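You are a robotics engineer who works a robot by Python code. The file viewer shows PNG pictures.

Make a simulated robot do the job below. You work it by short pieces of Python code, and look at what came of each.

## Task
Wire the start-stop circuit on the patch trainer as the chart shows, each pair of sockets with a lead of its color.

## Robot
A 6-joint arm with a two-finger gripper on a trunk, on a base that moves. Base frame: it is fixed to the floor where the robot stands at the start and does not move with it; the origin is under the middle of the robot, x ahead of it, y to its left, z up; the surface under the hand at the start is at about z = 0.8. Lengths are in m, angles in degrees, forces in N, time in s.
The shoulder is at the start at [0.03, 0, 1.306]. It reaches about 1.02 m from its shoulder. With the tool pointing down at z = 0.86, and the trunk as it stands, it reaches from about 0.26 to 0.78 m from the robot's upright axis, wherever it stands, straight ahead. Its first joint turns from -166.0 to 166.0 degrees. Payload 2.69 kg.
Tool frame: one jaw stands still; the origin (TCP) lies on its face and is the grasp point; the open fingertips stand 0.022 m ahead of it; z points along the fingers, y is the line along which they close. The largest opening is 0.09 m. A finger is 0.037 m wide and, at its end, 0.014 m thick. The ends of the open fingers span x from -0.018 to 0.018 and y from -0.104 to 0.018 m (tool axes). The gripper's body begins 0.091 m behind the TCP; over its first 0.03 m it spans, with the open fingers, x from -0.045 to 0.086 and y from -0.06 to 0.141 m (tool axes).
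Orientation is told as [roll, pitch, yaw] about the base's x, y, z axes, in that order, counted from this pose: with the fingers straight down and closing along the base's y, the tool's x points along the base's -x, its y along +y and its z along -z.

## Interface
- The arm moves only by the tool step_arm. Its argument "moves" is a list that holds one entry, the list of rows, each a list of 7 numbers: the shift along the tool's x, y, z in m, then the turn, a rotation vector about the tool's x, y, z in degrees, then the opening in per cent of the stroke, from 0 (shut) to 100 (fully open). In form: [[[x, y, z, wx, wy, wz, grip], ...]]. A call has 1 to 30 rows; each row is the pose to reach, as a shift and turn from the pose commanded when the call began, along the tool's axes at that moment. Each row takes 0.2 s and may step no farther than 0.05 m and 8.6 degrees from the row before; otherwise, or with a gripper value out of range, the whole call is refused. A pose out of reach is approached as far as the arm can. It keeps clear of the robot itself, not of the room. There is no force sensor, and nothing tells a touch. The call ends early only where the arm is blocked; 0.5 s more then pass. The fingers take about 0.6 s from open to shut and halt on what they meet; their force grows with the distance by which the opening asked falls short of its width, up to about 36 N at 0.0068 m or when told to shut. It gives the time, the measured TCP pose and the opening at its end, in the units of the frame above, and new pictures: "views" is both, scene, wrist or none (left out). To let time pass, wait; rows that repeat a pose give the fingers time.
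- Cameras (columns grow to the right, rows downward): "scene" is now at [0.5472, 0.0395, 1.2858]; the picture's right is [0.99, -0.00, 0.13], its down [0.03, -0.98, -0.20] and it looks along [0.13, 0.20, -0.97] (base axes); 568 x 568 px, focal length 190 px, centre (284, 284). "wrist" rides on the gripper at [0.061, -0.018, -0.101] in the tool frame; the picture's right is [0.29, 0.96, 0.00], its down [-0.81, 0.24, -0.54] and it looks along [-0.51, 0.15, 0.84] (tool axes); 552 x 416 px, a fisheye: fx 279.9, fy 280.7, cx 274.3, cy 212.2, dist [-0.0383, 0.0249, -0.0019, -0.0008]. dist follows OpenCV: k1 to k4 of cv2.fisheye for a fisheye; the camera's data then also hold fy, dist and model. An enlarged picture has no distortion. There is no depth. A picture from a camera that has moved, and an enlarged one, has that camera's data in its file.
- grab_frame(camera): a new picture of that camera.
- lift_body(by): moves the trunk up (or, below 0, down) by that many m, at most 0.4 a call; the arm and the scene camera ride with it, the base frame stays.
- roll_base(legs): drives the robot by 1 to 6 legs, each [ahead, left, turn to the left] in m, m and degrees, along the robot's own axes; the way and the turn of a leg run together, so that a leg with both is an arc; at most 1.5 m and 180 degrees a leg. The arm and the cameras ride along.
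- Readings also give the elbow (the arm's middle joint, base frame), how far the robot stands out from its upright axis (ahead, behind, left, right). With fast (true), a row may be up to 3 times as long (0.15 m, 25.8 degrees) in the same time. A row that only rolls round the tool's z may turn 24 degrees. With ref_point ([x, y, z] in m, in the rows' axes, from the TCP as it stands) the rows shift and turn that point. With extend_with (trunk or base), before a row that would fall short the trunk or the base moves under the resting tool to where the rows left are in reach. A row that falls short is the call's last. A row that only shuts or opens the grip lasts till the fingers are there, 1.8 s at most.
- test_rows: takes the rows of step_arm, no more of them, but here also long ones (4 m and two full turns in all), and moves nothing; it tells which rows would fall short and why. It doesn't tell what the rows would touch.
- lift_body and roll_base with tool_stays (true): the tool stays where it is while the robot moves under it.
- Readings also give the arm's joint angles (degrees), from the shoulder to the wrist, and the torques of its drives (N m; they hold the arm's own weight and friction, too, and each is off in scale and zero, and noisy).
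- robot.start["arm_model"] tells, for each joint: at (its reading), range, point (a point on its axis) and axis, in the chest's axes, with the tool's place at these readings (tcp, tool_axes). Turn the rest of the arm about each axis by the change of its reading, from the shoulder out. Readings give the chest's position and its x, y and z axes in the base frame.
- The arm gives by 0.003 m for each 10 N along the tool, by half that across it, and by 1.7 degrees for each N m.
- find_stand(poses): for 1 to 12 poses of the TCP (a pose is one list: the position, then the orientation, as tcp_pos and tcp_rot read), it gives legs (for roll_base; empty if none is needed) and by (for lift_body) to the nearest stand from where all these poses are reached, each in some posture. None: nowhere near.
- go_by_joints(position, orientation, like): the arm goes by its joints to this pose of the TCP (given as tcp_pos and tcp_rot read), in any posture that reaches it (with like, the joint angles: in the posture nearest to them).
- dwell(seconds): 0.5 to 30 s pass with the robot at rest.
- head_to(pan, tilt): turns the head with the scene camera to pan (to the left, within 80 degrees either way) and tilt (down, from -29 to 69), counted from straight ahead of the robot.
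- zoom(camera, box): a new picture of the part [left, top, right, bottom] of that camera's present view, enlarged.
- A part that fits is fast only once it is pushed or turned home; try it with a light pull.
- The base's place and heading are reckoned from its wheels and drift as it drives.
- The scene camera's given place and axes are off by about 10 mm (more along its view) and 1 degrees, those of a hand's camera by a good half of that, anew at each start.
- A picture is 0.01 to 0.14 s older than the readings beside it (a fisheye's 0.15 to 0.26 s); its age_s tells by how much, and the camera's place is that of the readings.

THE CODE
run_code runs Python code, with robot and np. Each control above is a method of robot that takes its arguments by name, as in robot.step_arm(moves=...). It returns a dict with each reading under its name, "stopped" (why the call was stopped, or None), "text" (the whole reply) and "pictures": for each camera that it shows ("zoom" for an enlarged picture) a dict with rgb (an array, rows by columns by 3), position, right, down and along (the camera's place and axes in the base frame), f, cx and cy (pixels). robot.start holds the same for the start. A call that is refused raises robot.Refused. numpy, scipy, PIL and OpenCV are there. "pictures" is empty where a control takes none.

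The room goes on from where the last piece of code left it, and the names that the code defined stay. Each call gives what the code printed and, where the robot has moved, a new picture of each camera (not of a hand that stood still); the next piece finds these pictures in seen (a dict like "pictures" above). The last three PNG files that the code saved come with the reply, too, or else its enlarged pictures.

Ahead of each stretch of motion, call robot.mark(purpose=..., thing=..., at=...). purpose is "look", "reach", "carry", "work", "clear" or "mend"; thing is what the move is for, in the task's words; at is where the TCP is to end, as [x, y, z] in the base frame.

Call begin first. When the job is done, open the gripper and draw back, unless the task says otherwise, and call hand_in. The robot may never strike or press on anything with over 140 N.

Request:
begin()

```text
The code runs in /workdir/runs/start0.
time: 0.0
tcp_pos: [0.5348, -0.0955, 1.2205]
tcp_rot: [0.0, 0.1, 0.0]
opening: 0.0898
joint angles: [10.8, 22.8, 0.0, 106.3, 0.0, 50.9, -10.8]
joint torques: [0.31, -21.9, -1.01, -11.12, 0.13, 0.08, 0.04]
elbow: [0.2188, -0.0362, 1.663]
trunk travel left (down, up): [-0.375, 0.165]
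robot x, y, heading: [0.0018, 0.0003, -0.1]
stands out: [0.589, 0.27, 0.27, 0.27]
chest position: [0.0051, -0.0006, 1.3064]
chest axes: [[1.0, 0.0, -0.0028], [0.0, 1.0, 0.0005], [0.0028, -0.0005, 1.0]]
head pan, tilt: [-7.7, -11.4]
at 0 s; pictures: scene, wrist
```

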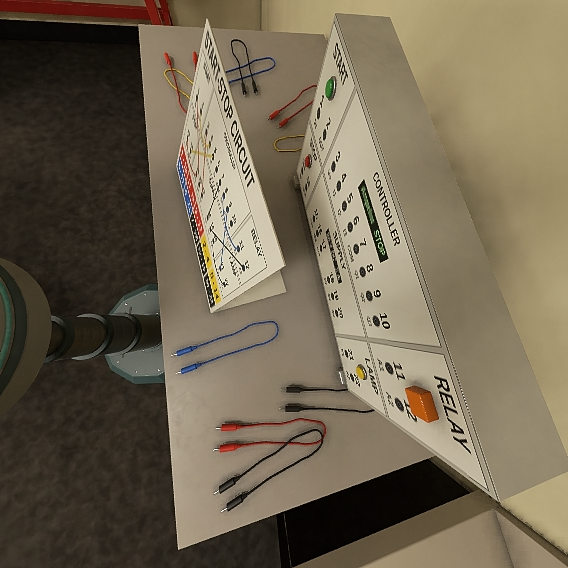

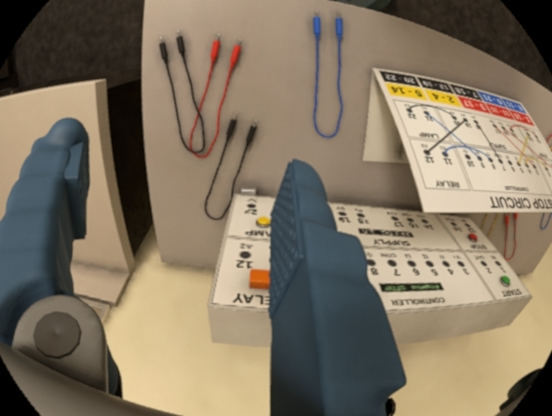

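```python
import json
s=robot.start
for k,v in s.items():
    if k!='pictures': print(k, v)
for c,p in s['pictures'].items():
    print(c,{k:v for k,v in p.items() if k!='rgb'})
z=robot.zoom(camera='scene',box=[140,10,320,320])
print(z['text'])
print({k:v for k,v in z['pictures']['zoom'].items() if k!='rgb'}, z['pictures']['zoom']['rgb'].shape)
```

```text
stopped None
text time: 0.0
tcp_pos: [0.5348, -0.0955, 1.2205]
tcp_rot: [0.0, 0.1, 0.0]
opening: 0.0898
joint angles: [10.8, 22.8, 0.0, 106.3, 0.0, 50.9, -10.8]
joint torques: [0.31, -21.9, -1.01, -11.12, 0.13, 0.08, 0.04]
elbow: [0.2188, -0.0362, 1.663]
trunk travel left (down, up): [-0.375, 0.165]
robot x, y, heading: [0.0018, 0.0003, -0.1]
stands out: [0.589, 0.27, 0.27, 0.27]
chest position: [0.0051, -0.0006, 1.3064]
chest axes: [[1.0, 0.0, -0.0028], [0.0, 1.0, 0.0005], [0.0028, -0.0005, 1.0]]
head pan, tilt: [-7.7, -11.4]
time 0.0
tcp_pos [0.5348, -0.0955, 1.2205]
tcp_rot [0.0, 0.1, 0.0]
opening 0.0898
joint angles [10.8, 22.8, 0.0, 106.3, 0.0, 50.9, -10.8]
joint torques [0.31, -21.9, -1.01, -11.12, 0.13, 0.08, 0.04]
elbow [0.2188, -0.0362, 1.663]
trunk travel left (down, up) [-0.375, 0.165]
robot x, y, heading [0.0018, 0.0003, -0.1]
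stands out [0.589, 0.27, 0.27, 0.27]
chest position [0.0051, -0.0006, 1.3064]
chest axes [[1.0, 0.0, -0.0028], [0.0, 1.0, 0.0005], [0.0028, -0.0005, 1.0]]
head pan, tilt [-7.7, -11.4]
arm_model {'at': [10.77, 22.76, 0.0, 106.26, 0.02, 50.87, -10.78], 'range': [[-164.0, 164.0], [-84.0, 118.0], [0.0, 0.0], [2.0, 147.0], [-164.0, 164.0], [-115.0, 115.0], [-172.0, 172.0]], 'point': [[0.0268, 0.0005, -0.1724], [0.0263, 0.0006, 0.0007], [0.0722, -0.0081, 0.1131], [0.2153, -0.0353, 0.36], [0.3313, -0.0574, 0.3156], [0.5261, -0.0944, 0.1559], [0.5264, -0.0945, 0.0859]], 'axis': [[0.0028, -0.0005, -1.0], [0.1868, 0.9824, 0.0001], [0.0, 0.0, 0.0], [0.1868, 0.9824, 0.0001], [0.765, -0.1454, -0.6274], [0.187, 0.9824, 0.0003], [0.0046, -0.0006, -1.0]], 'slides': [False, False, False, False, False, False, False], 'tcp': [0.5272, -0.0946, -0.0821], 'tool_axes': [[-1.0, 0.0, -0.0046], [0.0, 1.0, -0.0006], [0.0046, -0.0006, -1.0]]}
scene {'position': array([0.5472, 0.0395, 1.2858]), 'right': array([ 9.912e-01, -1.000e-04,  1.325e-01]), 'down': array([ 0.0262, -0.9802, -0.1962]), 'along': array([ 0.1299,  0.198 , -0.9716]), 'f': 190.3, 'cx': 284.0, 'cy': 284.0, 'age_s': 0.041}
wrist {'position': array([ 0.472, -0.114,  1.321]), 'right': array([-2.896e-01,  9.571e-01,  3.000e-04]), 'down': array([0.8092, 0.2447, 0.5342]), 'along': array([ 0.5112,  0.1549, -0.8454]), 'f': 279.9, 'cx': 274.3, 'cy': 212.2, 'fy': 280.7, 'dist': array([-0.0383,  0.0249, -0.0019, -0.0008]), 'model': 'fisheye', 'age_s': 0.247}
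1.83 times; it has an f, cx and cy of its own
{'position': array([0.5472, 0.0395, 1.2858]), 'right': array([ 9.912e-01, -1.000e-04,  1.325e-01]), 'down': array([ 0.0262, -0.9802, -0.1962]), 'along': array([ 0.1299,  0.198 , -0.9716]), 'f': 348.8, 'cx': 382.9, 'cy': 502.0, 'age_s': 0.041} (568, 568, 3)
at 0 s; pictures: 002_zoom.png
```

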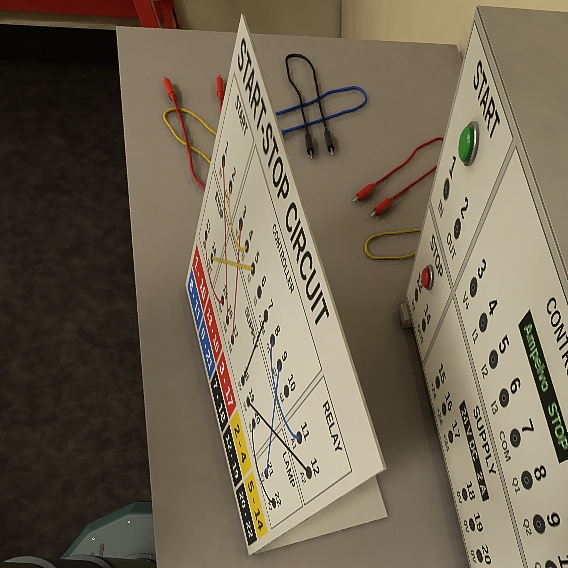

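```python
from PIL import Image
import cv2
def zz(cam,box,name,rot=0):
    z=robot.zoom(camera=cam,box=box)['pictures']['zoom']
    im=Image.fromarray(z['rgb'])
    if rot: im=im.rotate(rot,expand=True)
    im.save(name)
    return z
z1=zz('scene',[160,130,280,320],'a.png',90)
z2=zz('scene',[165,135,260,230],'b.png',90)
z3=zz('scene',[180,220,275,315],'c.png',90)
```

```text
at 0 s; pictures: a.png, b.png, c.png
```

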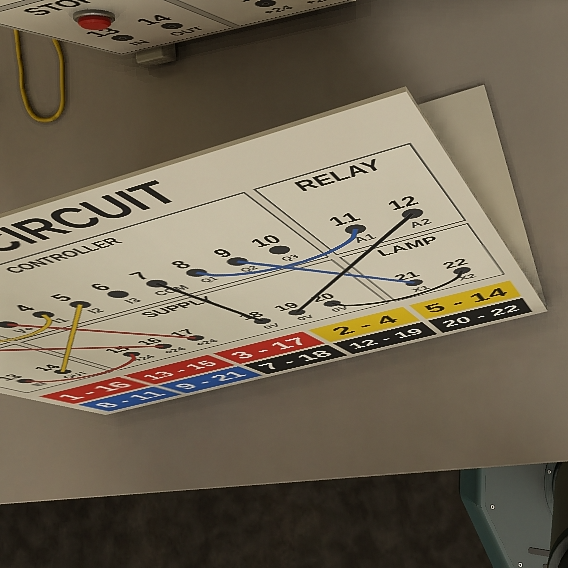

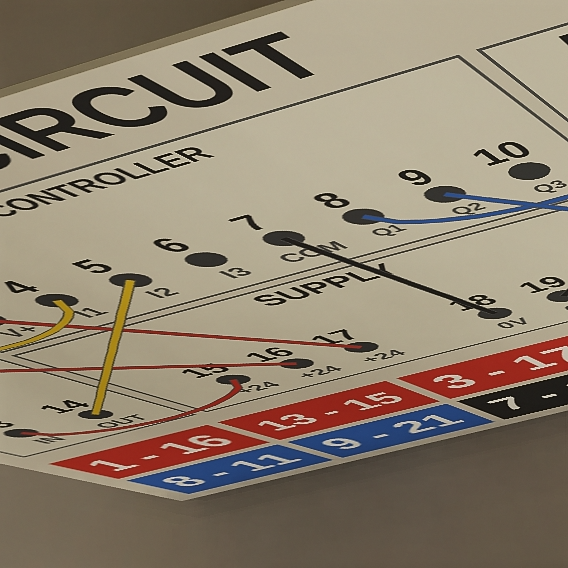

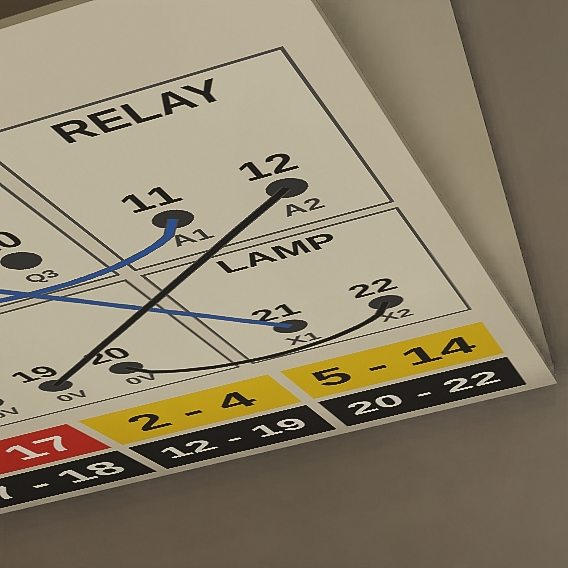

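```python
z1=zz('scene',[280,20,500,260],'a.png',90)
z2=zz('scene',[290,260,510,500],'b.png',90)
z3=zz('scene',[160,310,390,540],'c.png',90)
```

```text
at 0 s; pictures: a.png, b.png, c.png
```

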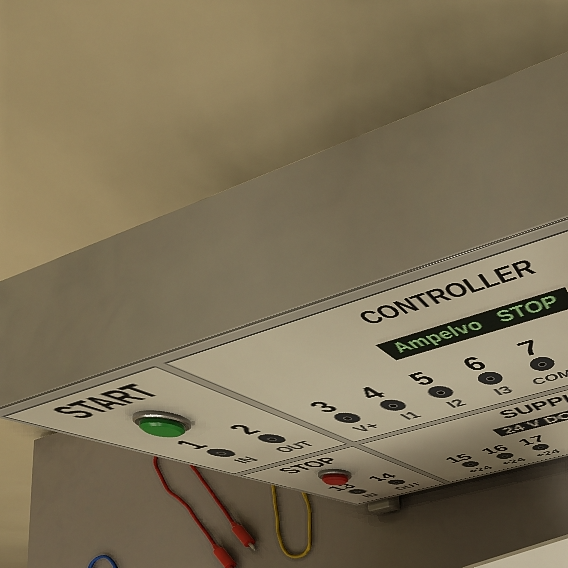

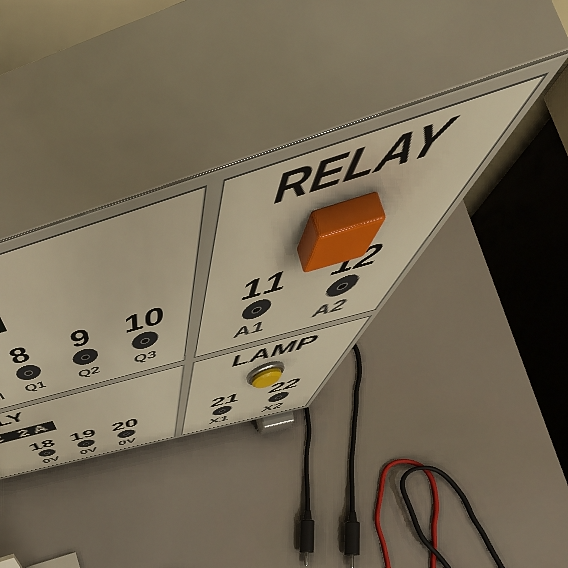

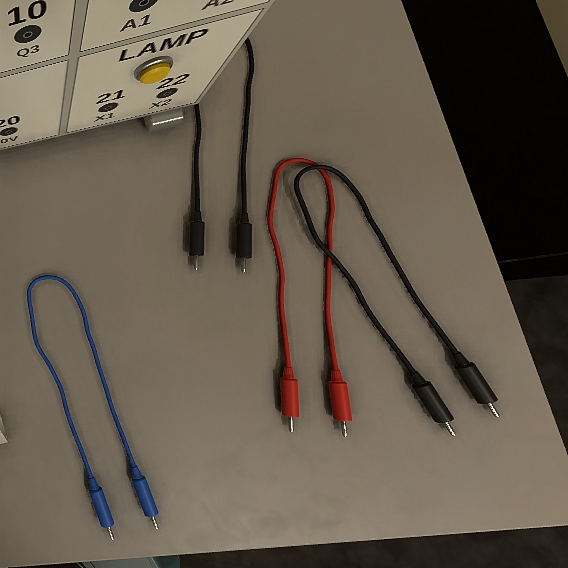

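```python
def ray(p,uv):
    u,v=uv
    x=(u-p['cx'])/p['f']; y=(v-p['cy'])/p.get('fy',p['f'])
    if p.get('model')=='fisheye':
        k=p['dist']; td=np.hypot(x,y); t=td
        for _ in range(20):
            t=t-(t*(1+k[0]*t**2+k[1]*t**4+k[2]*t**6+k[3]*t**8)-td)/(1+3*k[0]*t**2+5*k[1]*t**4+7*k[2]*t**6+9*k[3]*t**8)
        s=np.sin(t)/max(td,1e-9); d=np.array([x*s,y*s,np.cos(t)])
    else:
        d=np.array([x,y,1.]); d/=np.linalg.norm(d)
    w=d[0]*np.array(p['right'])+d[1]*np.array(p['down'])+d[2]*np.array(p['along'])
    return np.array(p['position'],float), w/np.linalg.norm(w)
def proj(p,X):
    d=np.array(X,float)-p['position']; c=np.array([d@p['right'],d@p['down'],d@p['along']])
    if p.get('model')=='fisheye':
        k=p['dist']; r=np.hypot(c[0],c[1]); t=np.arctan2(r,c[2]); td=t*(1+k[0]*t**2+k[1]*t**4+k[2]*t**6+k[3]*t**8)
        return np.array([p['cx']+p['f']*td*c[0]/max(r,1e-12),p['cy']+p['fy']*td*c[1]/max(r,1e-12)])
    return np.array([p['cx']+p['f']*c[0]/c[2],p['cy']+p.get('fy',p['f'])*c[1]/c[2]])
def tri(obs):
    A=np.zeros((3,3));b=np.zeros(3);R=[]
    for p,uv in obs:
        o,d=ray(p,uv);M=np.eye(3)-np.outer(d,d);A+=M;b+=M@o;R.append((o,M))
    X=np.linalg.solve(A,b)
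    return X,[round(float(np.linalg.norm(M@(X-o))),4) for o,M in R]
def onz(p,uv,z):
    o,d=ray(p,uv); return o+d*(z-o[2])/d[2]
np.set_printoptions(precision=4,suppress=True,linewidth=160)
S0=robot.start['pictures']['scene'];W0=robot.start['pictures']['wrist']
for n,a,b in [('green',(331,89),(505,280)),('red',(308,161),(473,237)),('yellow',(361,372),(263,221)),('12',(399,405),(245,255)),('8',(367,271),(374,263)),('3',(334,165),(460,262)),
   ('panel TR front',(497,501),(209,304)),('panel TL front',(334,13),(532,292)),('panel TR back',(580,465),(213,341)),('chart TR',(286,264),(421,212)),('chart BR',(211,313),(372,68)),('chart back R',(287,292),(363,161)),
   ('blue plug a',(186,351),(338,28)),('blue plug b',(188,369),(317,27)),('red plug',(229,426),(236,54)),('black',(235,503),(164,52)),('black2',(296,388),(252,133))]:
    print(n,*tri([(S0,a),(W0,b)]), onz(S0,a,0.8))
for uv in [(140,26),(178,549),(325,35),(430,455)]: print(uv,onz(S0,uv,0.8))
Image.fromarray(W0['rgb']).resize((1104,832),Image.LANCZOS).save('a.png')
```

```text
green [0.6576 0.4279 1.0487] [0.0021, 0.0021] [0.7762 0.8312 0.8   ]
red [0.6525 0.4148 0.9134] [0.0021, 0.0021] [0.6868 0.5273 0.8   ]
yellow [ 0.7445 -0.0536  0.9139] [0.0027, 0.0027] [ 0.8087 -0.0835  0.8   ]
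12 [ 0.7499 -0.0766  1.0061] [0.002, 0.002] [ 0.9036 -0.1638  0.8   ]
8 [0.7095 0.12   1.0141] [0.006, 0.006] [0.8496 0.1824 0.8   ]
3 [0.6885 0.3506 0.9743] [0.0019, 0.0019] [0.7703 0.5234 0.8   ]
panel TR front [ 0.7564 -0.1134  1.1086] [0.0036, 0.0036] [ 1.1361 -0.3873  0.8   ]
panel TL front [0.6737 0.6082 1.0504] [0.0009, 0.0009] [0.8081 1.2173 0.8   ]
panel TR back [ 0.8562 -0.0957  1.1056] [0.0059, 0.0059] [ 1.4128 -0.3352  0.8   ]
chart TR [0.5811 0.114  1.0508] [0.0001, 0.0001] [0.6176 0.1935 0.8   ]
chart BR [0.432  0.0628 0.801 ] [0.0018, 0.0018] [0.4335 0.062  0.8   ]
chart back R [0.6165 0.118  0.8036] [0.0032, 0.0032] [0.6201 0.1174 0.8   ]
blue plug a [ 0.3849 -0.0236  0.8051] [0.0014, 0.0014] [ 0.3845 -0.0249  0.8   ]
blue plug b [ 0.3979 -0.0601  0.8174] [0.0002, 0.0002] [ 0.3926 -0.0639  0.8   ]
red plug [ 0.4887 -0.1809  0.8062] [0.0019, 0.0019] [ 0.4896 -0.1846  0.8   ]
black [ 0.5094 -0.3105  0.8209] [0.0021, 0.0021] [ 0.5097 -0.3274  0.8   ]
black2 [ 0.6361 -0.1134  0.7932] [0.0064, 0.0064] [ 0.641  -0.1138  0.8   ]
(140, 26) [0.1519 0.96   0.8   ]
(178, 549) [ 0.4051 -0.3904  0.8   ]
(325, 35) [0.766  1.0874 0.8   ]
(430, 455) [ 0.9715 -0.2776  0.8   ]
at 0 s; pictures: a.png
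```

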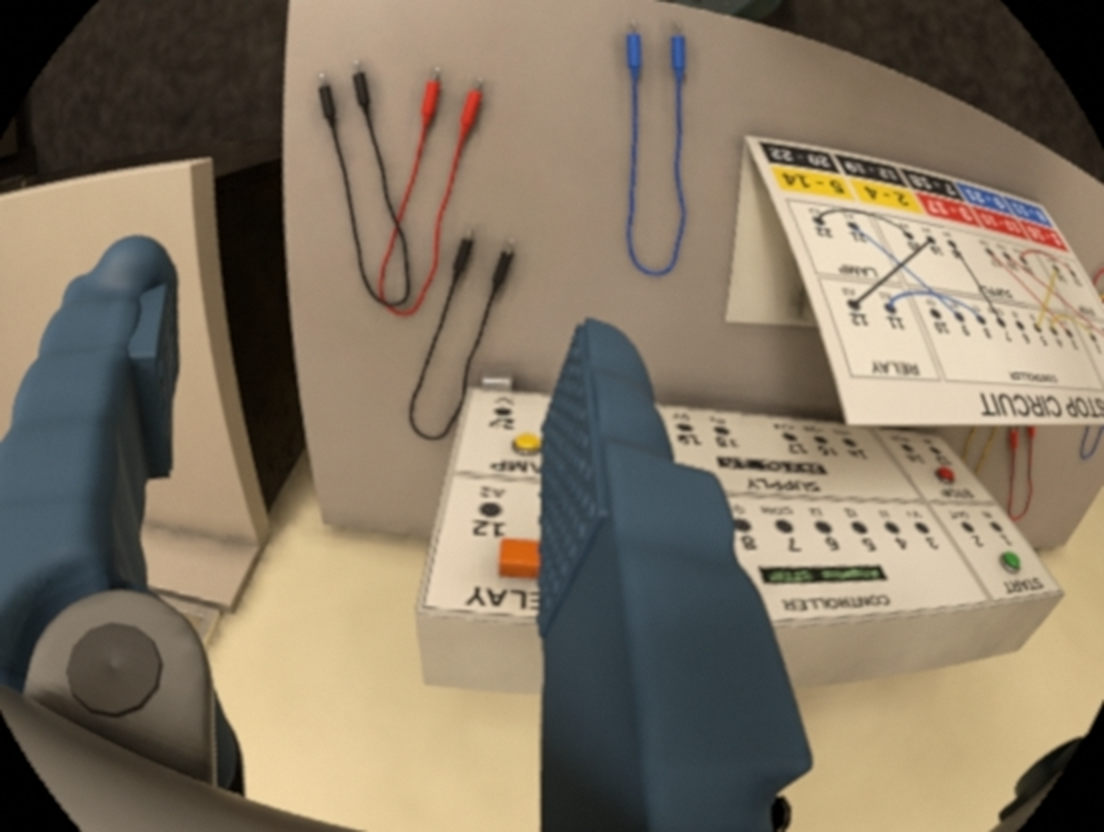

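```python
robot.mark(purpose='look',thing='patch trainer, chart and leads',at=[0.5348,-0.0955,1.2205])
r=robot.head_to(pan=35,tilt=-20)
print(r['text'])
S1=r['pictures']['scene']
print({k:v for k,v in S1.items() if k!='rgb'})
```

```text
time: 1.5
tcp_pos: [0.5351, -0.0951, 1.2203]
tcp_rot: [0.0, 0.1, 0.0]
opening: 0.0898
joint angles: [10.7, 22.8, 0.0, 106.2, 0.0, 50.9, -10.7]
joint torques: [0.17, -22.14, -0.95, -11.12, 0.15, 0.09, 0.03]
elbow: [0.2188, -0.0362, 1.663]
trunk travel left (down, up): [-0.375, 0.165]
robot x, y, heading: [0.0018, 0.0003, -0.1]
stands out: [0.589, 0.27, 0.27, 0.27]
chest position: [0.0051, -0.0006, 1.3064]
chest axes: [[1.0, 0.0, -0.0028], [0.0, 1.0, 0.0005], [0.0028, -0.0005, 1.0]]
head pan, tilt: [34.9, -20.1]
{'position': array([0.483 , 0.0542, 1.3091]), 'right': array([ 0.8191,  0.0005, -0.5737]), 'down': array([-0.1969, -0.939 , -0.282 ]), 'along': array([-0.5388,  0.3439, -0.769 ]), 'f': 190.3, 'cx': 284.0, 'cy': 284.0, 'age_s': 0.046}
at 2 s; pictures: scene, wrist
```

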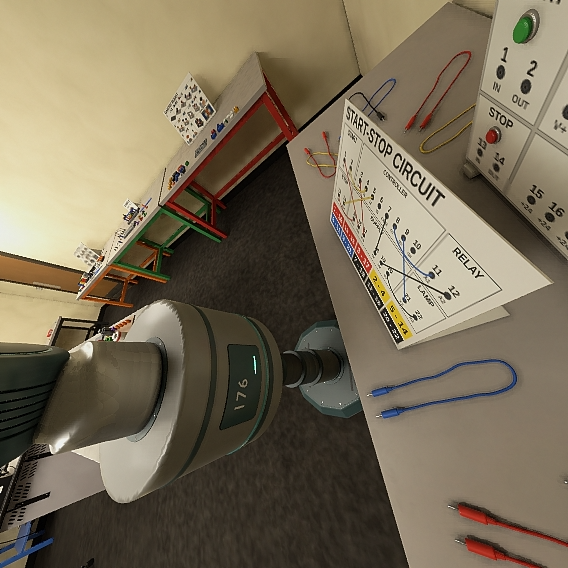

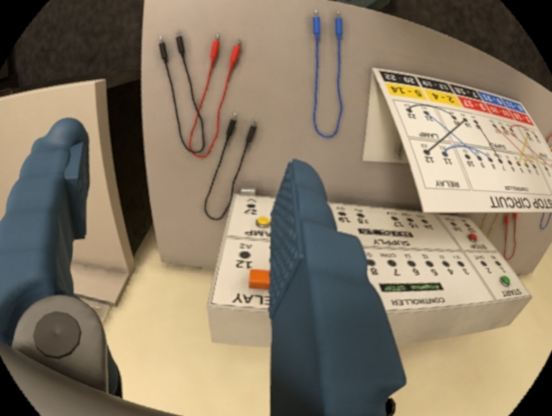

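```python
z1=zz('scene',[290,30,490,230],'a.png')
z2=zz('scene',[320,95,568,343],'b.png')
z3=zz('scene',[350,340,470,460],'c.png')
```

```text
at 2 s; pictures: a.png, b.png, c.png
```

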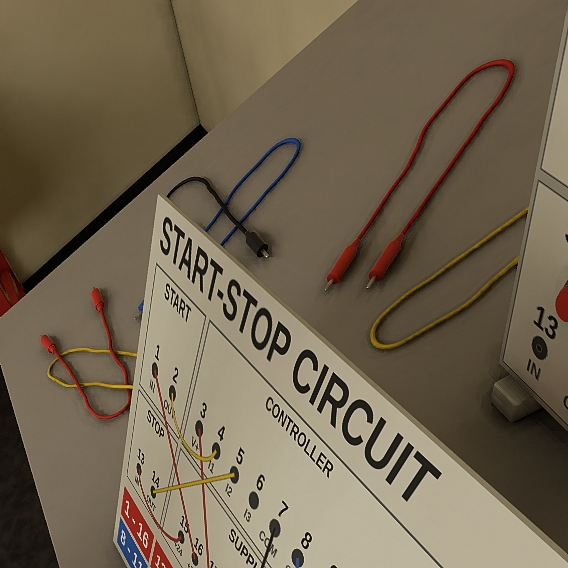

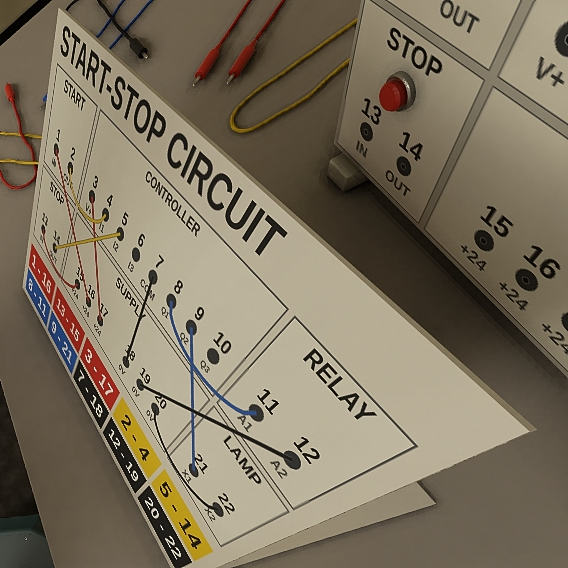

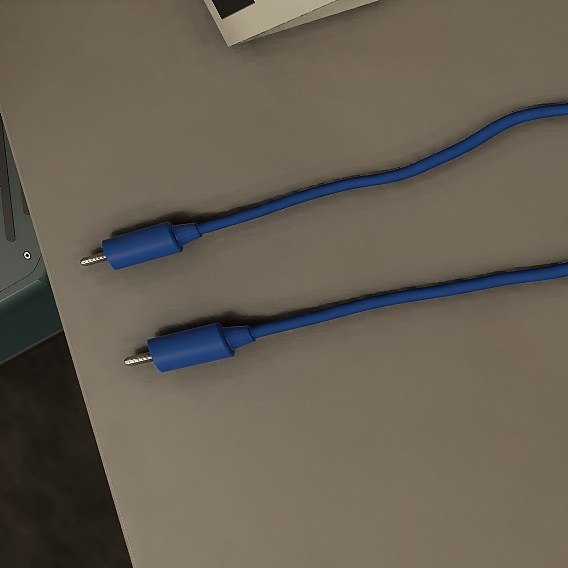

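```python
for n,uv in [('tip',(81,263)),('front',(106,255)),('back',(176,237)),('boot end',(202,230)),('e1',(140,231)),('e2',(148,260)),('tip2',(124,361)),('front2',(153,355)),('back2',(228,339)),('boot2',(254,333))]:
    print(n,onz(z3,uv,0.808))
print('chart TL',tri([(S0,(207,18)),(S1,(346,98))]))
print('chart TR',tri([(S0,(286,264)),(S1,(553,283)),(W0,(421,212))]))
print('chart BR',tri([(S0,(211,313)),(S1,(398.5,349.5)),(W0,(372,68))]))
print('chart backR',tri([(S0,(287,292)),(S1,(510,314.5)),(W0,(363,161))]))
print('chart BL',onz(S0,(177,165),0.803),onz(S1,(330,221),0.803))
print('green',tri([(S0,(331,89)),(S1,(523,28)),(W0,(505,280))]))
print('red',tri([(S0,(308,161)),(S1,(491,135)),(W0,(473,237))]))
for n,uv in [('red1a',(342,262)),('red1b',(385,260)),('red1 loop',(505,62)),('black',(256,244)),('blue loop',(294,140)),('blue plug',(141,308)),('red2a',(98,298)),('red2b',(48,344)),('red2 loop',(112,418)),('yel1 loop',(50,370)),('yel2 loop',(376,345))]:
    print(n,onz(z1,uv,0.806))
print(onz(S1,(287,145),.8),onz(S1,(450,2),.8),onz(S1,(408,567),.8))
```

```text
tip [ 0.3576 -0.033   0.808 ]
front [ 0.3692 -0.0286  0.808 ]
back [ 0.4002 -0.0183  0.808 ]
boot end [ 0.4112 -0.0146  0.808 ]
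e1 [ 0.3855 -0.0173  0.808 ]
e2 [ 0.387  -0.0288  0.808 ]
tip2 [ 0.3706 -0.0701  0.808 ]
front2 [ 0.383 -0.066  0.808]
back2 [ 0.4139 -0.0556  0.808 ]
boot2 [ 0.4242 -0.052   0.808 ]
chart TL (array([0.4532, 0.521 , 1.0563]), [0.0011, 0.0011])
chart TR (array([0.5809, 0.1112, 1.0554]), [0.0013, 0.0019, 0.0016])
chart BR (array([0.4333, 0.0627, 0.8023]), [0.0011, 0.0021, 0.0028])
chart backR (array([0.6176, 0.1189, 0.8024]), [0.0028, 0.0019, 0.0038])
chart BL [0.3152 0.4635 0.803 ] [0.3117 0.4612 0.803 ]
green (array([0.6586, 0.4298, 1.0484]), [0.0021, 0.0015, 0.0022])
red (array([0.6547, 0.4211, 0.9088]), [0.0025, 0.0015, 0.0022])
red1a [0.5783 0.6854 0.806 ]
red1b [0.6086 0.6578 0.806 ]
red1 loop [0.736  0.8198 0.806 ]
black [0.5133 0.7833 0.806 ]
blue loop [0.5742 0.9103 0.806 ]
blue plug [0.3792 0.7953 0.806 ]
red2a [0.3251 0.8645 0.806 ]
red2b [0.2453 0.8385 0.806 ]
red2 loop [0.3263 0.6403 0.806 ]
yel1 loop [0.2461 0.7852 0.806 ]
yel2 loop [0.5815 0.5615 0.806 ]
[0.143  0.9706 0.8   ] [0.7625 1.092  0.8   ] [ 0.3859 -0.2887  0.8   ]
at 2 s; pictures: none, as the robot has not moved
```

```python
import time
robot.mark(purpose='look',thing='fingers and leads',at=[0.5348,-0.0955,1.2205])
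r=robot.head_to(pan=0,tilt=35)
S2=r['pictures']['scene']
print({k:v for k,v in S2.items() if k!='rgb'})
z1=zz('wrist',[220,140,420,340],'a.png')
z2=zz('wrist',[0,100,180,400],'b.png')
print({k:v for k,v in z1.items() if k!='rgb'},z1['rgb'].shape)
```

```text
{'position': array([ 0.5344, -0.0449,  1.2823]), 'right': array([ 1.    ,  0.    , -0.0027]), 'down': array([ 0.0015, -0.8208,  0.5712]), 'along': array([-0.0023, -0.5712, -0.8208]), 'f': 190.3, 'cx': 284.0, 'cy': 284.0, 'age_s': 0.025}
{'position': array([ 0.4724, -0.1136,  1.3208]), 'right': array([-0.2896,  0.9571,  0.001 ]), 'down': array([0.8098, 0.2444, 0.5334]), 'along': array([ 0.5103,  0.1552, -0.8459]), 'f': 649.6, 'cx': 139.0, 'cy': 191.0, 'age_s': 0.231} (552, 552, 3)
at 3 s; pictures: scene, wrist, a.png, b.png
```

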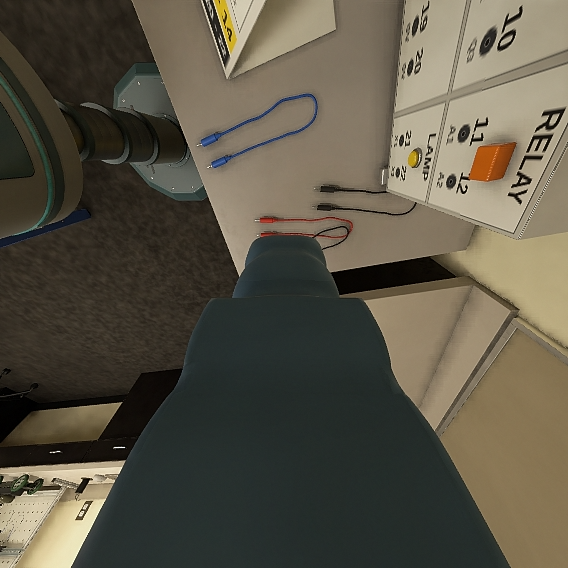

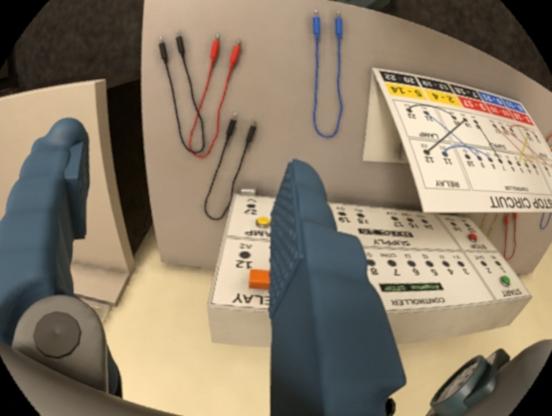

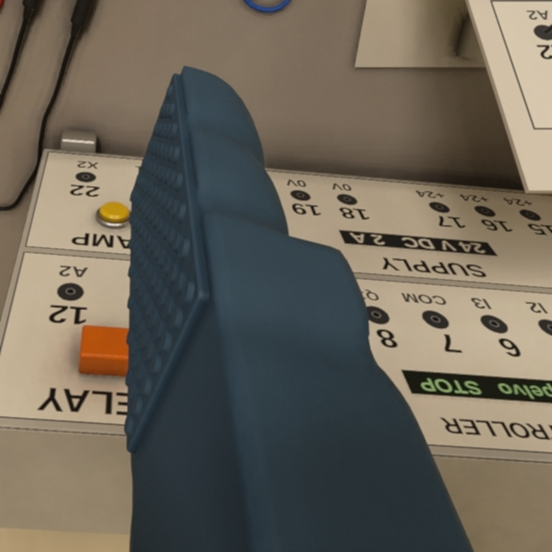

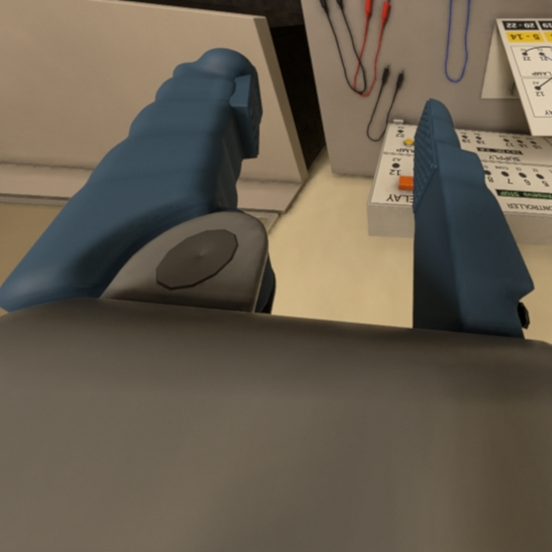

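```python
from scipy.spatial.transform import Rotation as Rot
R0=np.diag([-1.,1,-1])
def Rof(rpy): return Rot.from_euler('xyz',rpy,degrees=True).as_matrix()@R0
def rpyof(R): return Rot.from_matrix(R@R0).as_euler('xyz',degrees=True)
last=r
def totool(p,st):
    R=Rof(st['tcp_rot']);t=np.array(st['tcp_pos'])
    q=dict(p); q['position']=R.T@(p['position']-t)
    for k in('right','down','along'): q[k]=R.T@p[k]
    return q
zt=totool(z1,r); st=totool(S2,r); z2t=totool(z2,r)
print({k:v for k,v in zt.items() if k!='rgb'}); print({k:v for k,v in st.items() if k!='rgb'})
def onax(p,uv,ax,val):
    o,d=ray(p,uv); return o+d*(val-o[ax])/d[ax]
for uv in [(178,74),(203,297),(132,450),(133,198),(185,66)]:
    print(uv,onax(zt,uv,1,0),onax(zt,uv,0,0.012),onax(zt,uv,0,0.018),onax(zt,uv,0,-0.015))
for uv in [(215,75),(255,130),(265,167),(288,236),(342,252),(370,340),(410,405)]:
    print(uv,onax(zt,uv,0,0.012),onax(zt,uv,0,0.018))
print('hinge',onax(z2t,(198,258),0,0.02),onax(z2t,(198,258),0,0.03))
for uv in [(220,48),(250,73),(248,107),(258,155)]: print(uv,onax(z2t,uv,0,0.012),onax(z2t,uv,0,-0.012))
z3=zz('scene',[200,210,370,380],'a.png')
z4=zz('scene',[190,0,350,160],'b.png')
```

```text
{'position': array([ 0.0629, -0.0185, -0.1004]), 'right': array([ 0.2896,  0.9571, -0.0005]), 'down': array([-0.8089,  0.2444, -0.5348]), 'along': array([-0.5118,  0.1552,  0.845 ]), 'f': 649.6, 'cx': 139.0, 'cy': 191.0, 'age_s': 0.231}
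{'position': array([ 0.0008,  0.0502, -0.062 ]), 'right': array([-1.   ,  0.   ,  0.001]), 'down': array([-0.0005, -0.8208, -0.5712]), 'along': array([ 0.0009, -0.5712,  0.8208]), 'f': 190.3, 'cx': 284.0, 'cy': 284.0, 'age_s': 0.025}
(178, 74) [0.0246 0.     0.0029] [0.012  0.0061 0.0369] [0.018  0.0032 0.0207] [-0.015   0.0192  0.1098]
(203, 297) [ 0.0235  0.     -0.052 ] [ 0.012   0.0054 -0.0377] [ 0.018   0.0026 -0.0451] [-0.015   0.0181 -0.0045]
(132, 450) [-0.0011  0.     -0.0522] [ 0.012  -0.0038 -0.062 ] [ 0.018  -0.0055 -0.0665] [-0.015   0.004  -0.0416]
(133, 198) [-0.0021  0.      0.0038] [ 0.012  -0.004  -0.0188] [ 0.018  -0.0057 -0.0284] [-0.015   0.0037  0.0245]
(185, 66) [ 0.0276  0.     -0.0007] [0.012  0.0082 0.0433] [0.018  0.005  0.0263] [-0.015   0.0223  0.1196]
(215, 75) [0.012  0.0156 0.0431] [0.018  0.0116 0.0262]
(255, 130) [0.012  0.0217 0.0182] [0.018  0.0169 0.0042]
(265, 167) [0.012  0.0212 0.0029] [ 0.018   0.0165 -0.0092]
(288, 236) [ 0.012   0.0212 -0.0184] [ 0.018   0.0166 -0.0281]
(342, 252) [ 0.012   0.0303 -0.0191] [ 0.018   0.0246 -0.0287]
(370, 340) [ 0.012   0.0287 -0.0386] [ 0.018   0.0231 -0.0459]
(410, 405) [ 0.012   0.0306 -0.0486] [ 0.018   0.0248 -0.0548]
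hinge [ 0.02   -0.0429 -0.0842] [ 0.03   -0.0372 -0.088 ]
(220, 48) [ 0.012  -0.1249  0.0249] [-0.012  -0.1751  0.084 ]
(250, 73) [ 0.012 -0.094  0.003] [-0.012  -0.1297  0.0518]
(248, 107) [ 0.012  -0.0745 -0.0275] [-0.012  -0.1009  0.0068]
(258, 155) [ 0.012  -0.0553 -0.0519] [-0.012  -0.0726 -0.029 ]
at 3 s; pictures: a.png, b.png
```

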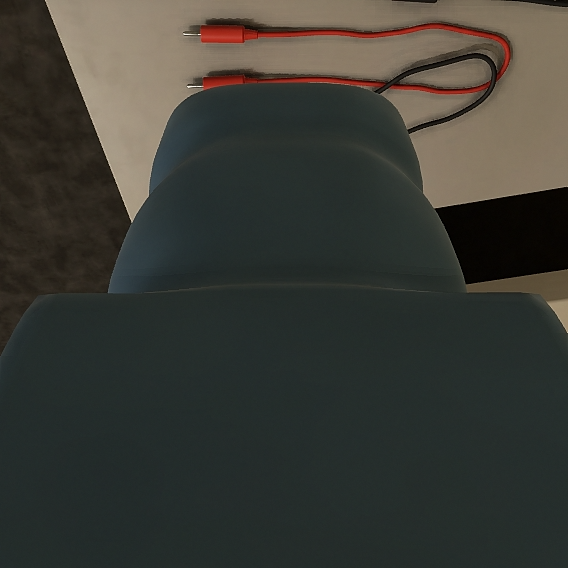

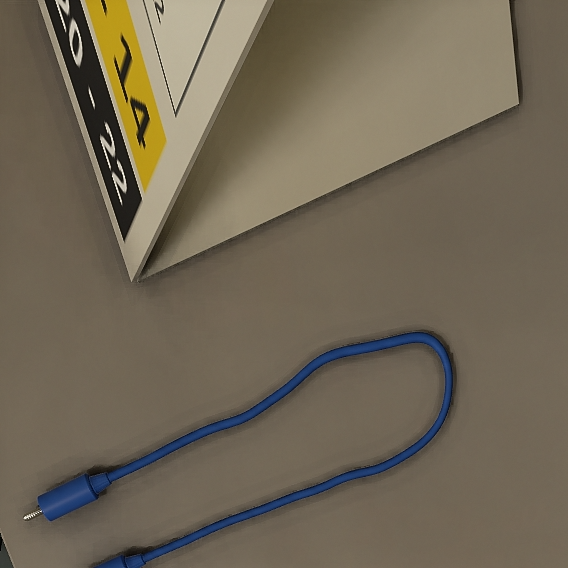

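```python
lib = r'''
import numpy as np, cv2
from PIL import Image, ImageDraw
from scipy.spatial.transform import Rotation as Rot
from scipy.optimize import least_squares
from scipy.ndimage import gaussian_filter1d
AM=robot.start['arm_model']
JI=[0,1,3,4,5,6]
Q0=np.array(AM['at']);QR=np.array(AM['range'])
AX=[np.array(a)/max(np.linalg.norm(a),1e-9) for a in AM['axis']];PT=np.array(AM['point'])
TC0=np.array(AM['tcp']);TR0=np.array(AM['tool_axes']).T
u_,_,v_=np.linalg.svd(TR0);TR0=u_@v_
def rod(a,t):
    K=np.array([[0,-a[2],a[1]],[a[2],0,-a[0]],[-a[1],a[0],0]]);return np.eye(3)+np.sin(t)*K+(1-np.cos(t))*K@K
def chest_of(st): return np.array(st['chest position']),np.array(st['chest axes']).T
def fk(q,ch,full=False):
    R=ch[1].copy();t=ch[0].copy();P={};A={}
    for i in JI:
        P[i]=R@PT[i]+t;A[i]=R@AX[i]
        Ri=rod(AX[i],np.radians(q[i]-Q0[i]));t=t+R@(PT[i]-Ri@PT[i]);R=R@Ri
    if full: return R@TC0+t,R@TR0,P,A
    return R@TC0+t,R@TR0
def ik(p,R,q,ch,it=40):
    q=np.array(q,float)
    for k in range(it):
        p1,R1,P,A=fk(q,ch,True)
        e=np.r_[p-p1,0.3*Rot.from_matrix(R@R1.T).as_rotvec()]
        if np.linalg.norm(e)<2e-5: break
        J=np.array([np.r_[np.cross(A[i],p1-P[i]),0.3*A[i]] for i in JI]).T
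        d=np.linalg.solve(J.T@J+1e-5*np.eye(6),J.T@e);m=np.abs(d).max()
        if m>0.35:d*=0.35/m
        q[JI]+=np.degrees(d)
    return q,np.linalg.norm(e)
def qmargin(q): return min(min(q[i]-QR[i,0],QR[i,1]-q[i]) for i in JI)
def Rz(d): return rod(np.array([0,0,1.]),np.radians(d))
def Rx(d): return rod(np.array([1.,0,0]),np.radians(d))
def Ry(d): return rod(np.array([0,1.,0]),np.radians(d))
RB=np.array([[0,0,1.],[0,-1,0],[1,0,0]])   # a=0: tool z along +X, tool x up
def Rfam(phi,psi,a): return Rz(phi)@Rx(psi)@Ry(a)@RB
def famof(R,ref):
    f=lambda x:np.r_[Rot.from_matrix(Rfam(*x).T@R).as_rotvec()]
    return least_squares(f,np.array(ref,float)).x
class G: pass
def curve(W,rnd=0.03,n=400):
    "W rows: x,y,z,phi,psi,a,grip ; polyline with rounded corners"
    W=np.array(W,float)
    sc=np.array([1,1,1,.0055,.0055,.0055,0.0002])
    d=np.linalg.norm(np.diff(W,axis=0)*sc,axis=1)+1e-9;s=np.r_[0,np.cumsum(d)]
    ss=np.linspace(0,s[-1],n);C=np.array([np.interp(ss,s,W[:,k]) for k in range(7)]).T
    if rnd>0 and len(W)>2:
        sg=min(rnd/(ss[1]),n/5);m=min(n-1,int(4*sg)+1)
        E=np.vstack([2*C[0]-C[m:0:-1],C,2*C[-1]-C[-2:-m-2:-1]])
        C=gaussian_filter1d(E,sg,axis=0,mode='nearest')[m:m+n];C[0]=W[0];C[-1]=W[-1]
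    return C
def timed(C,v=0.045,w=8.0,acc=0.35,vend=0.0):
    Rs=Rot.from_matrix(np.array([Rfam(*c[3:6]) for c in C]))
    dp=np.linalg.norm(np.diff(C[:,:3],axis=0),axis=1);dr=np.degrees((Rs[:-1].inv()*Rs[1:]).magnitude())
    c=np.maximum(np.maximum(dp/v,dr/w),np.abs(np.diff(C[:,6]))/40)+1e-9
    s=np.r_[0,np.cumsum(c)];L=s[-1]
    sm=(s[:-1]+s[1:])/2
    sp=np.minimum(1,np.minimum(np.sqrt(2*acc*1.3*sm),np.sqrt(2*acc*(L-sm))))
    t=np.r_[0,np.cumsum(c/sp)];N=max(1,int(np.ceil(t[-1])))
    tt=np.linspace(0,t[-1],N+1)[1:]
    return np.array([np.interp(tt,t,C[:,k]) for k in range(7)]).T
def rows_of(P,base):
    p0=base[:3];Rb=Rfam(*base[3:6]);out=[]
    for c in P:
        out.append([float(x) for x in np.r_[Rb.T@(c[:3]-p0),np.degrees(Rot.from_matrix(Rb.T@Rfam(*c[3:6])).as_rotvec()),np.clip(c[6],0,100)]])
    return out
def upd(r):
    G.st=r;G.q=np.array(r['joint angles']);G.ch=chest_of(r);G.p=np.array(r['tcp_pos']);G.R=Rof(r['tcp_rot'])
def status():
    e=G.p-G.cmd[:3];er=np.degrees(Rot.from_matrix(G.R@Rfam(*G.cmd[3:6]).T).as_rotvec())
    print('t',G.st['time'],'tcp',G.p,'err mm',np.round(e*1000,1),'deg',np.round(er,2),'open',G.st['opening'],'q',np.round(G.q[JI]),'chest z',G.ch[0][2],'stop',G.st['stopped'])
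def send(P,views='none',quiet=False):
    P=np.array(P);chunks=[];i=0;base=G.cmd.copy()
    while i<len(P):
        Rb=Rfam(*base[3:6]);j=i
        while j<len(P) and j-i<30 and np.degrees(Rot.from_matrix(Rb.T@Rfam(*P[j,3:6])).magnitude())<176: j+=1
        chunks.append((i,j));base=P[j-1];i=j
    for i,j in chunks:
        r=robot.step_arm(moves=[rows_of(P[i:j],G.cmd)],views=views if j==len(P) else 'none')
        upd(r);G.cmd=P[j-1].copy();G.log.append((G.cmd.copy(),r['tcp_pos'],r['tcp_rot'],r['joint angles'],r['joint torques'],r['opening']))
        if r['stopped'] or np.linalg.norm(G.p-G.cmd[:3])>0.012:
            print('!!!',r['text']);status();raise RuntimeError('move fell short')
    if not quiet: status()
    return r
def plan(W,rnd=0.03,start=None,**k):
    return timed(curve([G.cmd if start is None else start]+[np.array(w,float) for w in W],rnd),**k)
def wp(p,f,g): return np.r_[p,f,g]
'''
open('/workdir/lib1.py','w').write(lib)
exec(lib)
upd(r);G.log=[]
G.cmd=np.r_[0.535,-0.0953,1.2204,180,0,90,100]
print(Rfam(180,0,90)); status()
print(fk(G.q,G.ch))
z=zz('wrist',[400,300,552,416],'a.png')
zt=totool(z,r)
```

```text
[[-1.  0. -0.]
 [ 0.  1.  0.]
 [ 0.  0. -1.]]
t 3.1 tcp [ 0.5351 -0.0951  1.2203] err mm [ 0.1  0.2 -0.1] deg [0.  0.1 0. ] open 0.0898 q [ 11.  23. 106.   0.  51. -11.] chest z 1.3064 stop None
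(array([ 0.5324, -0.0947,  1.2228]), array([[-1.    , -0.    ,  0.0016],
       [-0.    ,  1.    , -0.0003],
       [-0.0016, -0.0003, -1.    ]]))
at 3 s; pictures: a.png
```

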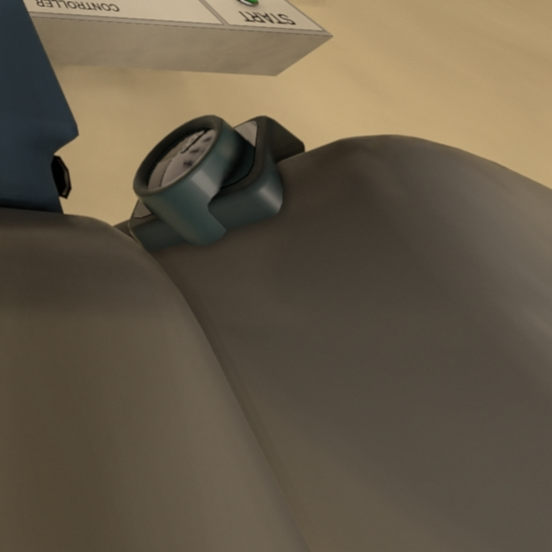

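```python
# head pivot from the three head poses
A=[];b=[]
for p in (S0,S1,S2):
    A.append(np.c_[np.eye(3),p['along'],-p['down']]);b.append(p['position'])
x=np.linalg.lstsq(np.vstack(A),np.concatenate(b),rcond=None)[0];print(x)
piv=G.R.T@(x[:3]-G.p);print('pivot tool',piv)
for uv in [(305,153),(385,135),(470,152),(550,188)]:
    o,d=ray(zt,uv);o=o+np.array([0,-0.004,0]);v=piv-o;print(np.linalg.norm(v-d*(v@d)),o+d*(v@d))
w=zz('wrist',[200,180,340,320],'b.png')
w2=zz('wrist',[330,180,540,330],'c.png')
```

```text
[ 0.5345 -0.0056  1.3826  0.1048  0.0251]
pivot tool [ 0.0009  0.0895 -0.1623]
0.08735242909070941 [ 0.0145  0.076  -0.0771]
0.08883945035578879 [ 0.0256  0.0795 -0.0776]
0.08670129832502818 [ 0.0308  0.0838 -0.0811]
0.08306727887078325 [ 0.0325  0.0878 -0.0855]
at 3 s; pictures: b.png, c.png
```

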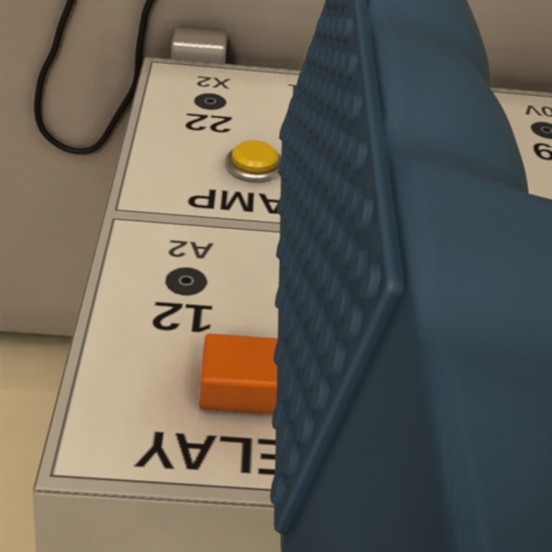

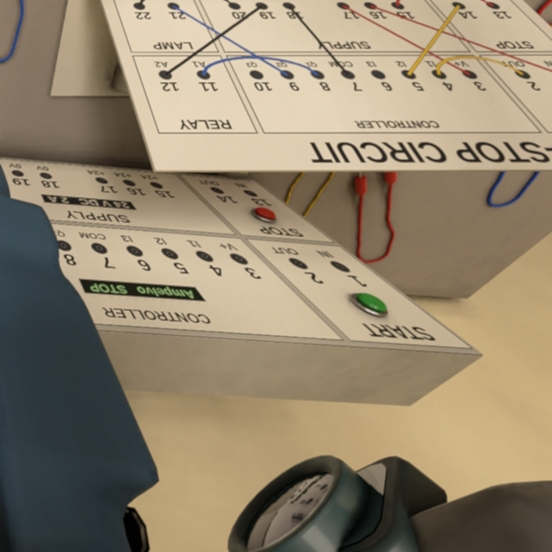

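```python
lib2=r'''
def boxpts(x,y,z,n=(3,3,4)):
    return np.array([[a,b,c,0] for a in np.linspace(*x,n[0]) for b in np.linspace(*y,n[1]) for c in np.linspace(*z,n[2])])
def handpts(grip):
    o=grip*0.0009
    D={'fix':np.vstack([boxpts((-.018,.018),(0,.016),(-.028,.022),(5,2,5)),boxpts((-.022,.022),(0,.03),(-.091,-.028),(3,2,5))]),
       'mov':np.vstack([boxpts((-.018,.018),(-o-.016,-o),(-.02,.022),(5,2,5)),boxpts((-.024,.024),(-.055-o*.45,-.015-o*.45),(-.091,-.02),(3,3,5))]),
       'body':boxpts((-.045,.086),(-.06,.06),(-.135,-.091),(7,7,3)),
       'rear':np.array([[0,0,z,.055] for z in(-.15,-.18,-.21)]+[[0,0,-.238,.065]]),
       'head':np.array([[0,.09,-.162,.087],[0,.11,-.072,.022]])}
    return D
def sdbox(X,c,R,h):
    d=np.abs((X-c)@R)-h
    return np.linalg.norm(np.maximum(d,0),axis=1)+np.minimum(d.max(1),0)
def T2B(x): return G.To+Rz(G.th)@np.array(x,float)
def B2T(x): return (np.array(x,float)-G.To)@Rz(G.th)
def tbox(u,v,z): return (T2B([np.mean(u),np.mean(v),np.mean(z)]),Rz(G.th),np.array([np.ptp(u),np.ptp(v),np.ptp(z)])/2)
def env():
    E={'table':tbox((.32,.96),(-.46,.925),(.7,G.zt)),'panel':tbox((G.up,G.up+.105),G.pv,(.8,G.ptop)),'wall':tbox((.96,1.2),(-2,2),(0,3)),
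       'side':tbox((.55,1.0),(-.7,-.53),(0,1.1))}
    if G.chart is not None:
        c,az=G.chart;Rc=Rz(G.th+az)@Ry(31)
        E['chart']=(T2B(c)-Rc[:,2]*.149,Rc,np.array([.004,.215,.149]))
    for k,b in G.extra.items(): E[k]=tbox(*b)
    return E
def clear(c,q=None,ch=None,skip=()):
    R=Rfam(*c[3:6]);out={};parts={k:(v[:,:3]@R.T+c[:3],v[:,3]) for k,v in handpts(c[6]).items()}
    if q is not None:
        _,_,P,_=fk(q,ch,True);parts['fore']=(np.linspace(P[5],P[3],8),np.full(8,.06))
    for e,b in env().items():
        for k,(X,r) in parts.items():
            if (k,e) in skip or e in skip: continue
            out[(k,e)]=float((sdbox(X,*b)-r).min())
    return out
def check(P,q=None,ch=None,skip=(),thr=0.025,verbose=True):
    q=G.q.copy() if q is None else q;ch=G.ch if ch is None else ch
    worst={};mm=1e9;me=0;dq=0;Q=[]
    for i,c in enumerate(P):
        q2,e=ik(c[:3],Rfam(*c[3:6]),q,ch);dq=max(dq,np.abs(q2-q).max());q=q2;Q.append(q);mm=min(mm,qmargin(q));me=max(me,e)
        for k,v in clear(c,q,ch,skip).items():
            if v<worst.get(k,(9,))[0]: worst[k]=(v,i)
    Q=np.array(Q)
    if verbose:
        print('rows',len(P),'ikerr %.4f margin %.0f maxdq %.0f'%(me,mm,dq),'qend',np.round(q[JI]),'min elbow %.0f min|j6| %.0f'%(Q[:,3].min(),np.abs(Q[:,5]).min()))
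        print('  near:',', '.join('%s/%s %.0f@%d'%(k[0],k[1],v[0]*1000,v[1]) for k,v in sorted(worst.items(),key=lambda t:t[1][0]) if v[0]<thr))
    return Q,worst,me,mm
'''
open('/workdir/lib2.py','w').write(lib2);exec(lib2)
G.th=10.5;G.To=np.zeros(3);G.zt=0.8;G.up=0.723;G.pv=(-.25,.36);G.ptop=1.112;G.extra={}
TL=np.array([0.4532,0.521,1.0563]);TR=np.array([0.5809,0.1112,1.0554])
mid=(TL+TR)/2;az=np.degrees(np.arctan2(TR[0]-TL[0],TL[1]-TR[1]));print(mid,az,B2T(mid))
G.chart=(B2T(mid),az-G.th)
Rg=Rfam(270+az,-31,90);print(Rg)
pre=mid-Rg[:,2]*0.075+Rg[:,1]*0.018
P=plan([wp(pre,(270+az,-31,90),45)])
check(P)
check(plan([wp(mid+Rg[:,2]*0.015,(270+az,-31,90),45)],start=P[-1]),q=check(P,verbose=False)[0][-1]);
```

```text
[0.5171 0.3161 1.0558] 17.307839564172603 [0.566  0.2166 1.0558]
[[ 0.2975 -0.8184 -0.4917]
 [-0.9547 -0.255  -0.1532]
 [ 0.      0.515  -0.8572]]
rows 17 ikerr 0.0000 margin 23 maxdq 7 qend [-30.  60.  58.   6.  92. -79.] min elbow 58 min|j6| 51
  near: 
rows 5 ikerr 0.0000 margin 24 maxdq 4 qend [-30.  63.  67.   7.  80. -80.] min elbow 59 min|j6| 80
  near: fix/chart -4@4
at 3 s; pictures: none, as the robot has not moved
```

```python
robot.mark(purpose='reach',thing='chart',at=[float(x) for x in mid+Rg[:,2]*0.015])
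r=robot.head_to(pan=0,tilt=3);upd(r)
S3=(r['pictures']['scene'],r)
zs=[robot.zoom(camera='scene',box=b)['pictures']['zoom'] for b in ([300,130,470,300],[330,270,500,440])]
G.views=[('scene',z,r) for z in zs]+[('scene',S3[0],r)]
r=send(P,views='both')
print(r['text'])
for c in('scene','wrist'):
    print({k:v for k,v in totool(r['pictures'][c],r).items() if k!='rgb'})
print({k:v for k,v in totool(*S3).items() if k!='rgb'})
Image.fromarray(zs[0]['rgb']).save('a.png');Image.fromarray(zs[1]['rgb']).save('b.png')
```

```text
t 9.3 tcp [0.5358 0.3224 1.1298] err mm [-3.4 -0.6  0.4] deg [-0.25  0.13  0.09] open 0.0397 q [-30.  59.  60.   6.  92. -79.] chest z 1.306 stop None
time: 9.3
tcp_pos: [0.5358, 0.3224, 1.1298]
tcp_rot: [31.2, 0.2, 107.4]
opening: 0.0397
joint angles: [-30.1, 58.9, 0.0, 59.9, 6.3, 91.6, -78.9]
joint torques: [0.48, -34.87, -0.9, -11.36, 0.22, 0.96, 0.02]
elbow: [0.3447, 0.1841, 1.4824]
joints allow a turn about the tool's z of: [250.0, -90.0]
trunk travel left (down, up): [-0.375, 0.165]
robot x, y, heading: [0.0018, 0.0003, -0.1]
stands out: [0.719, 0.27, 0.418, 0.27]
chest position: [0.0047, 0.0034, 1.306]
chest axes: [[1.0, 0.0, -0.0036], [0.0, 1.0, -0.0019], [0.0036, 0.0019, 1.0]]
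head pan, tilt: [0.0, 3.1]
{'position': array([-0.0005,  0.1087, -0.0567]), 'right': array([-1.0001,  0.0013,  0.001 ]), 'down': array([-0.0013, -0.9985, -0.0542]), 'along': array([ 0.0009, -0.0542,  0.9986]), 'f': 190.3, 'cx': 284.0, 'cy': 284.0, 'age_s': 0.018}
{'position': array([ 0.0604, -0.0178, -0.1005]), 'right': array([0.287 , 0.9579, 0.0007]), 'down': array([-0.8088,  0.2427, -0.5357]), 'along': array([-0.5133,  0.1531,  0.8444]), 'f': 279.9, 'cx': 274.3, 'cy': 212.2, 'fy': 280.7, 'dist': array([-0.0383,  0.0249, -0.0019, -0.0008]), 'model': 'fisheye', 'age_s': 0.224}
{'position': array([ 0.0008,  0.1091, -0.0563]), 'right': array([-1.    ,  0.    ,  0.0009]), 'down': array([-0.    , -0.9986, -0.0526]), 'along': array([ 0.0009, -0.0526,  0.9986]), 'f': 190.3, 'cx': 284.0, 'cy': 284.0, 'age_s': 0.032}
at 9 s; pictures: scene, wrist, a.png, b.png
```

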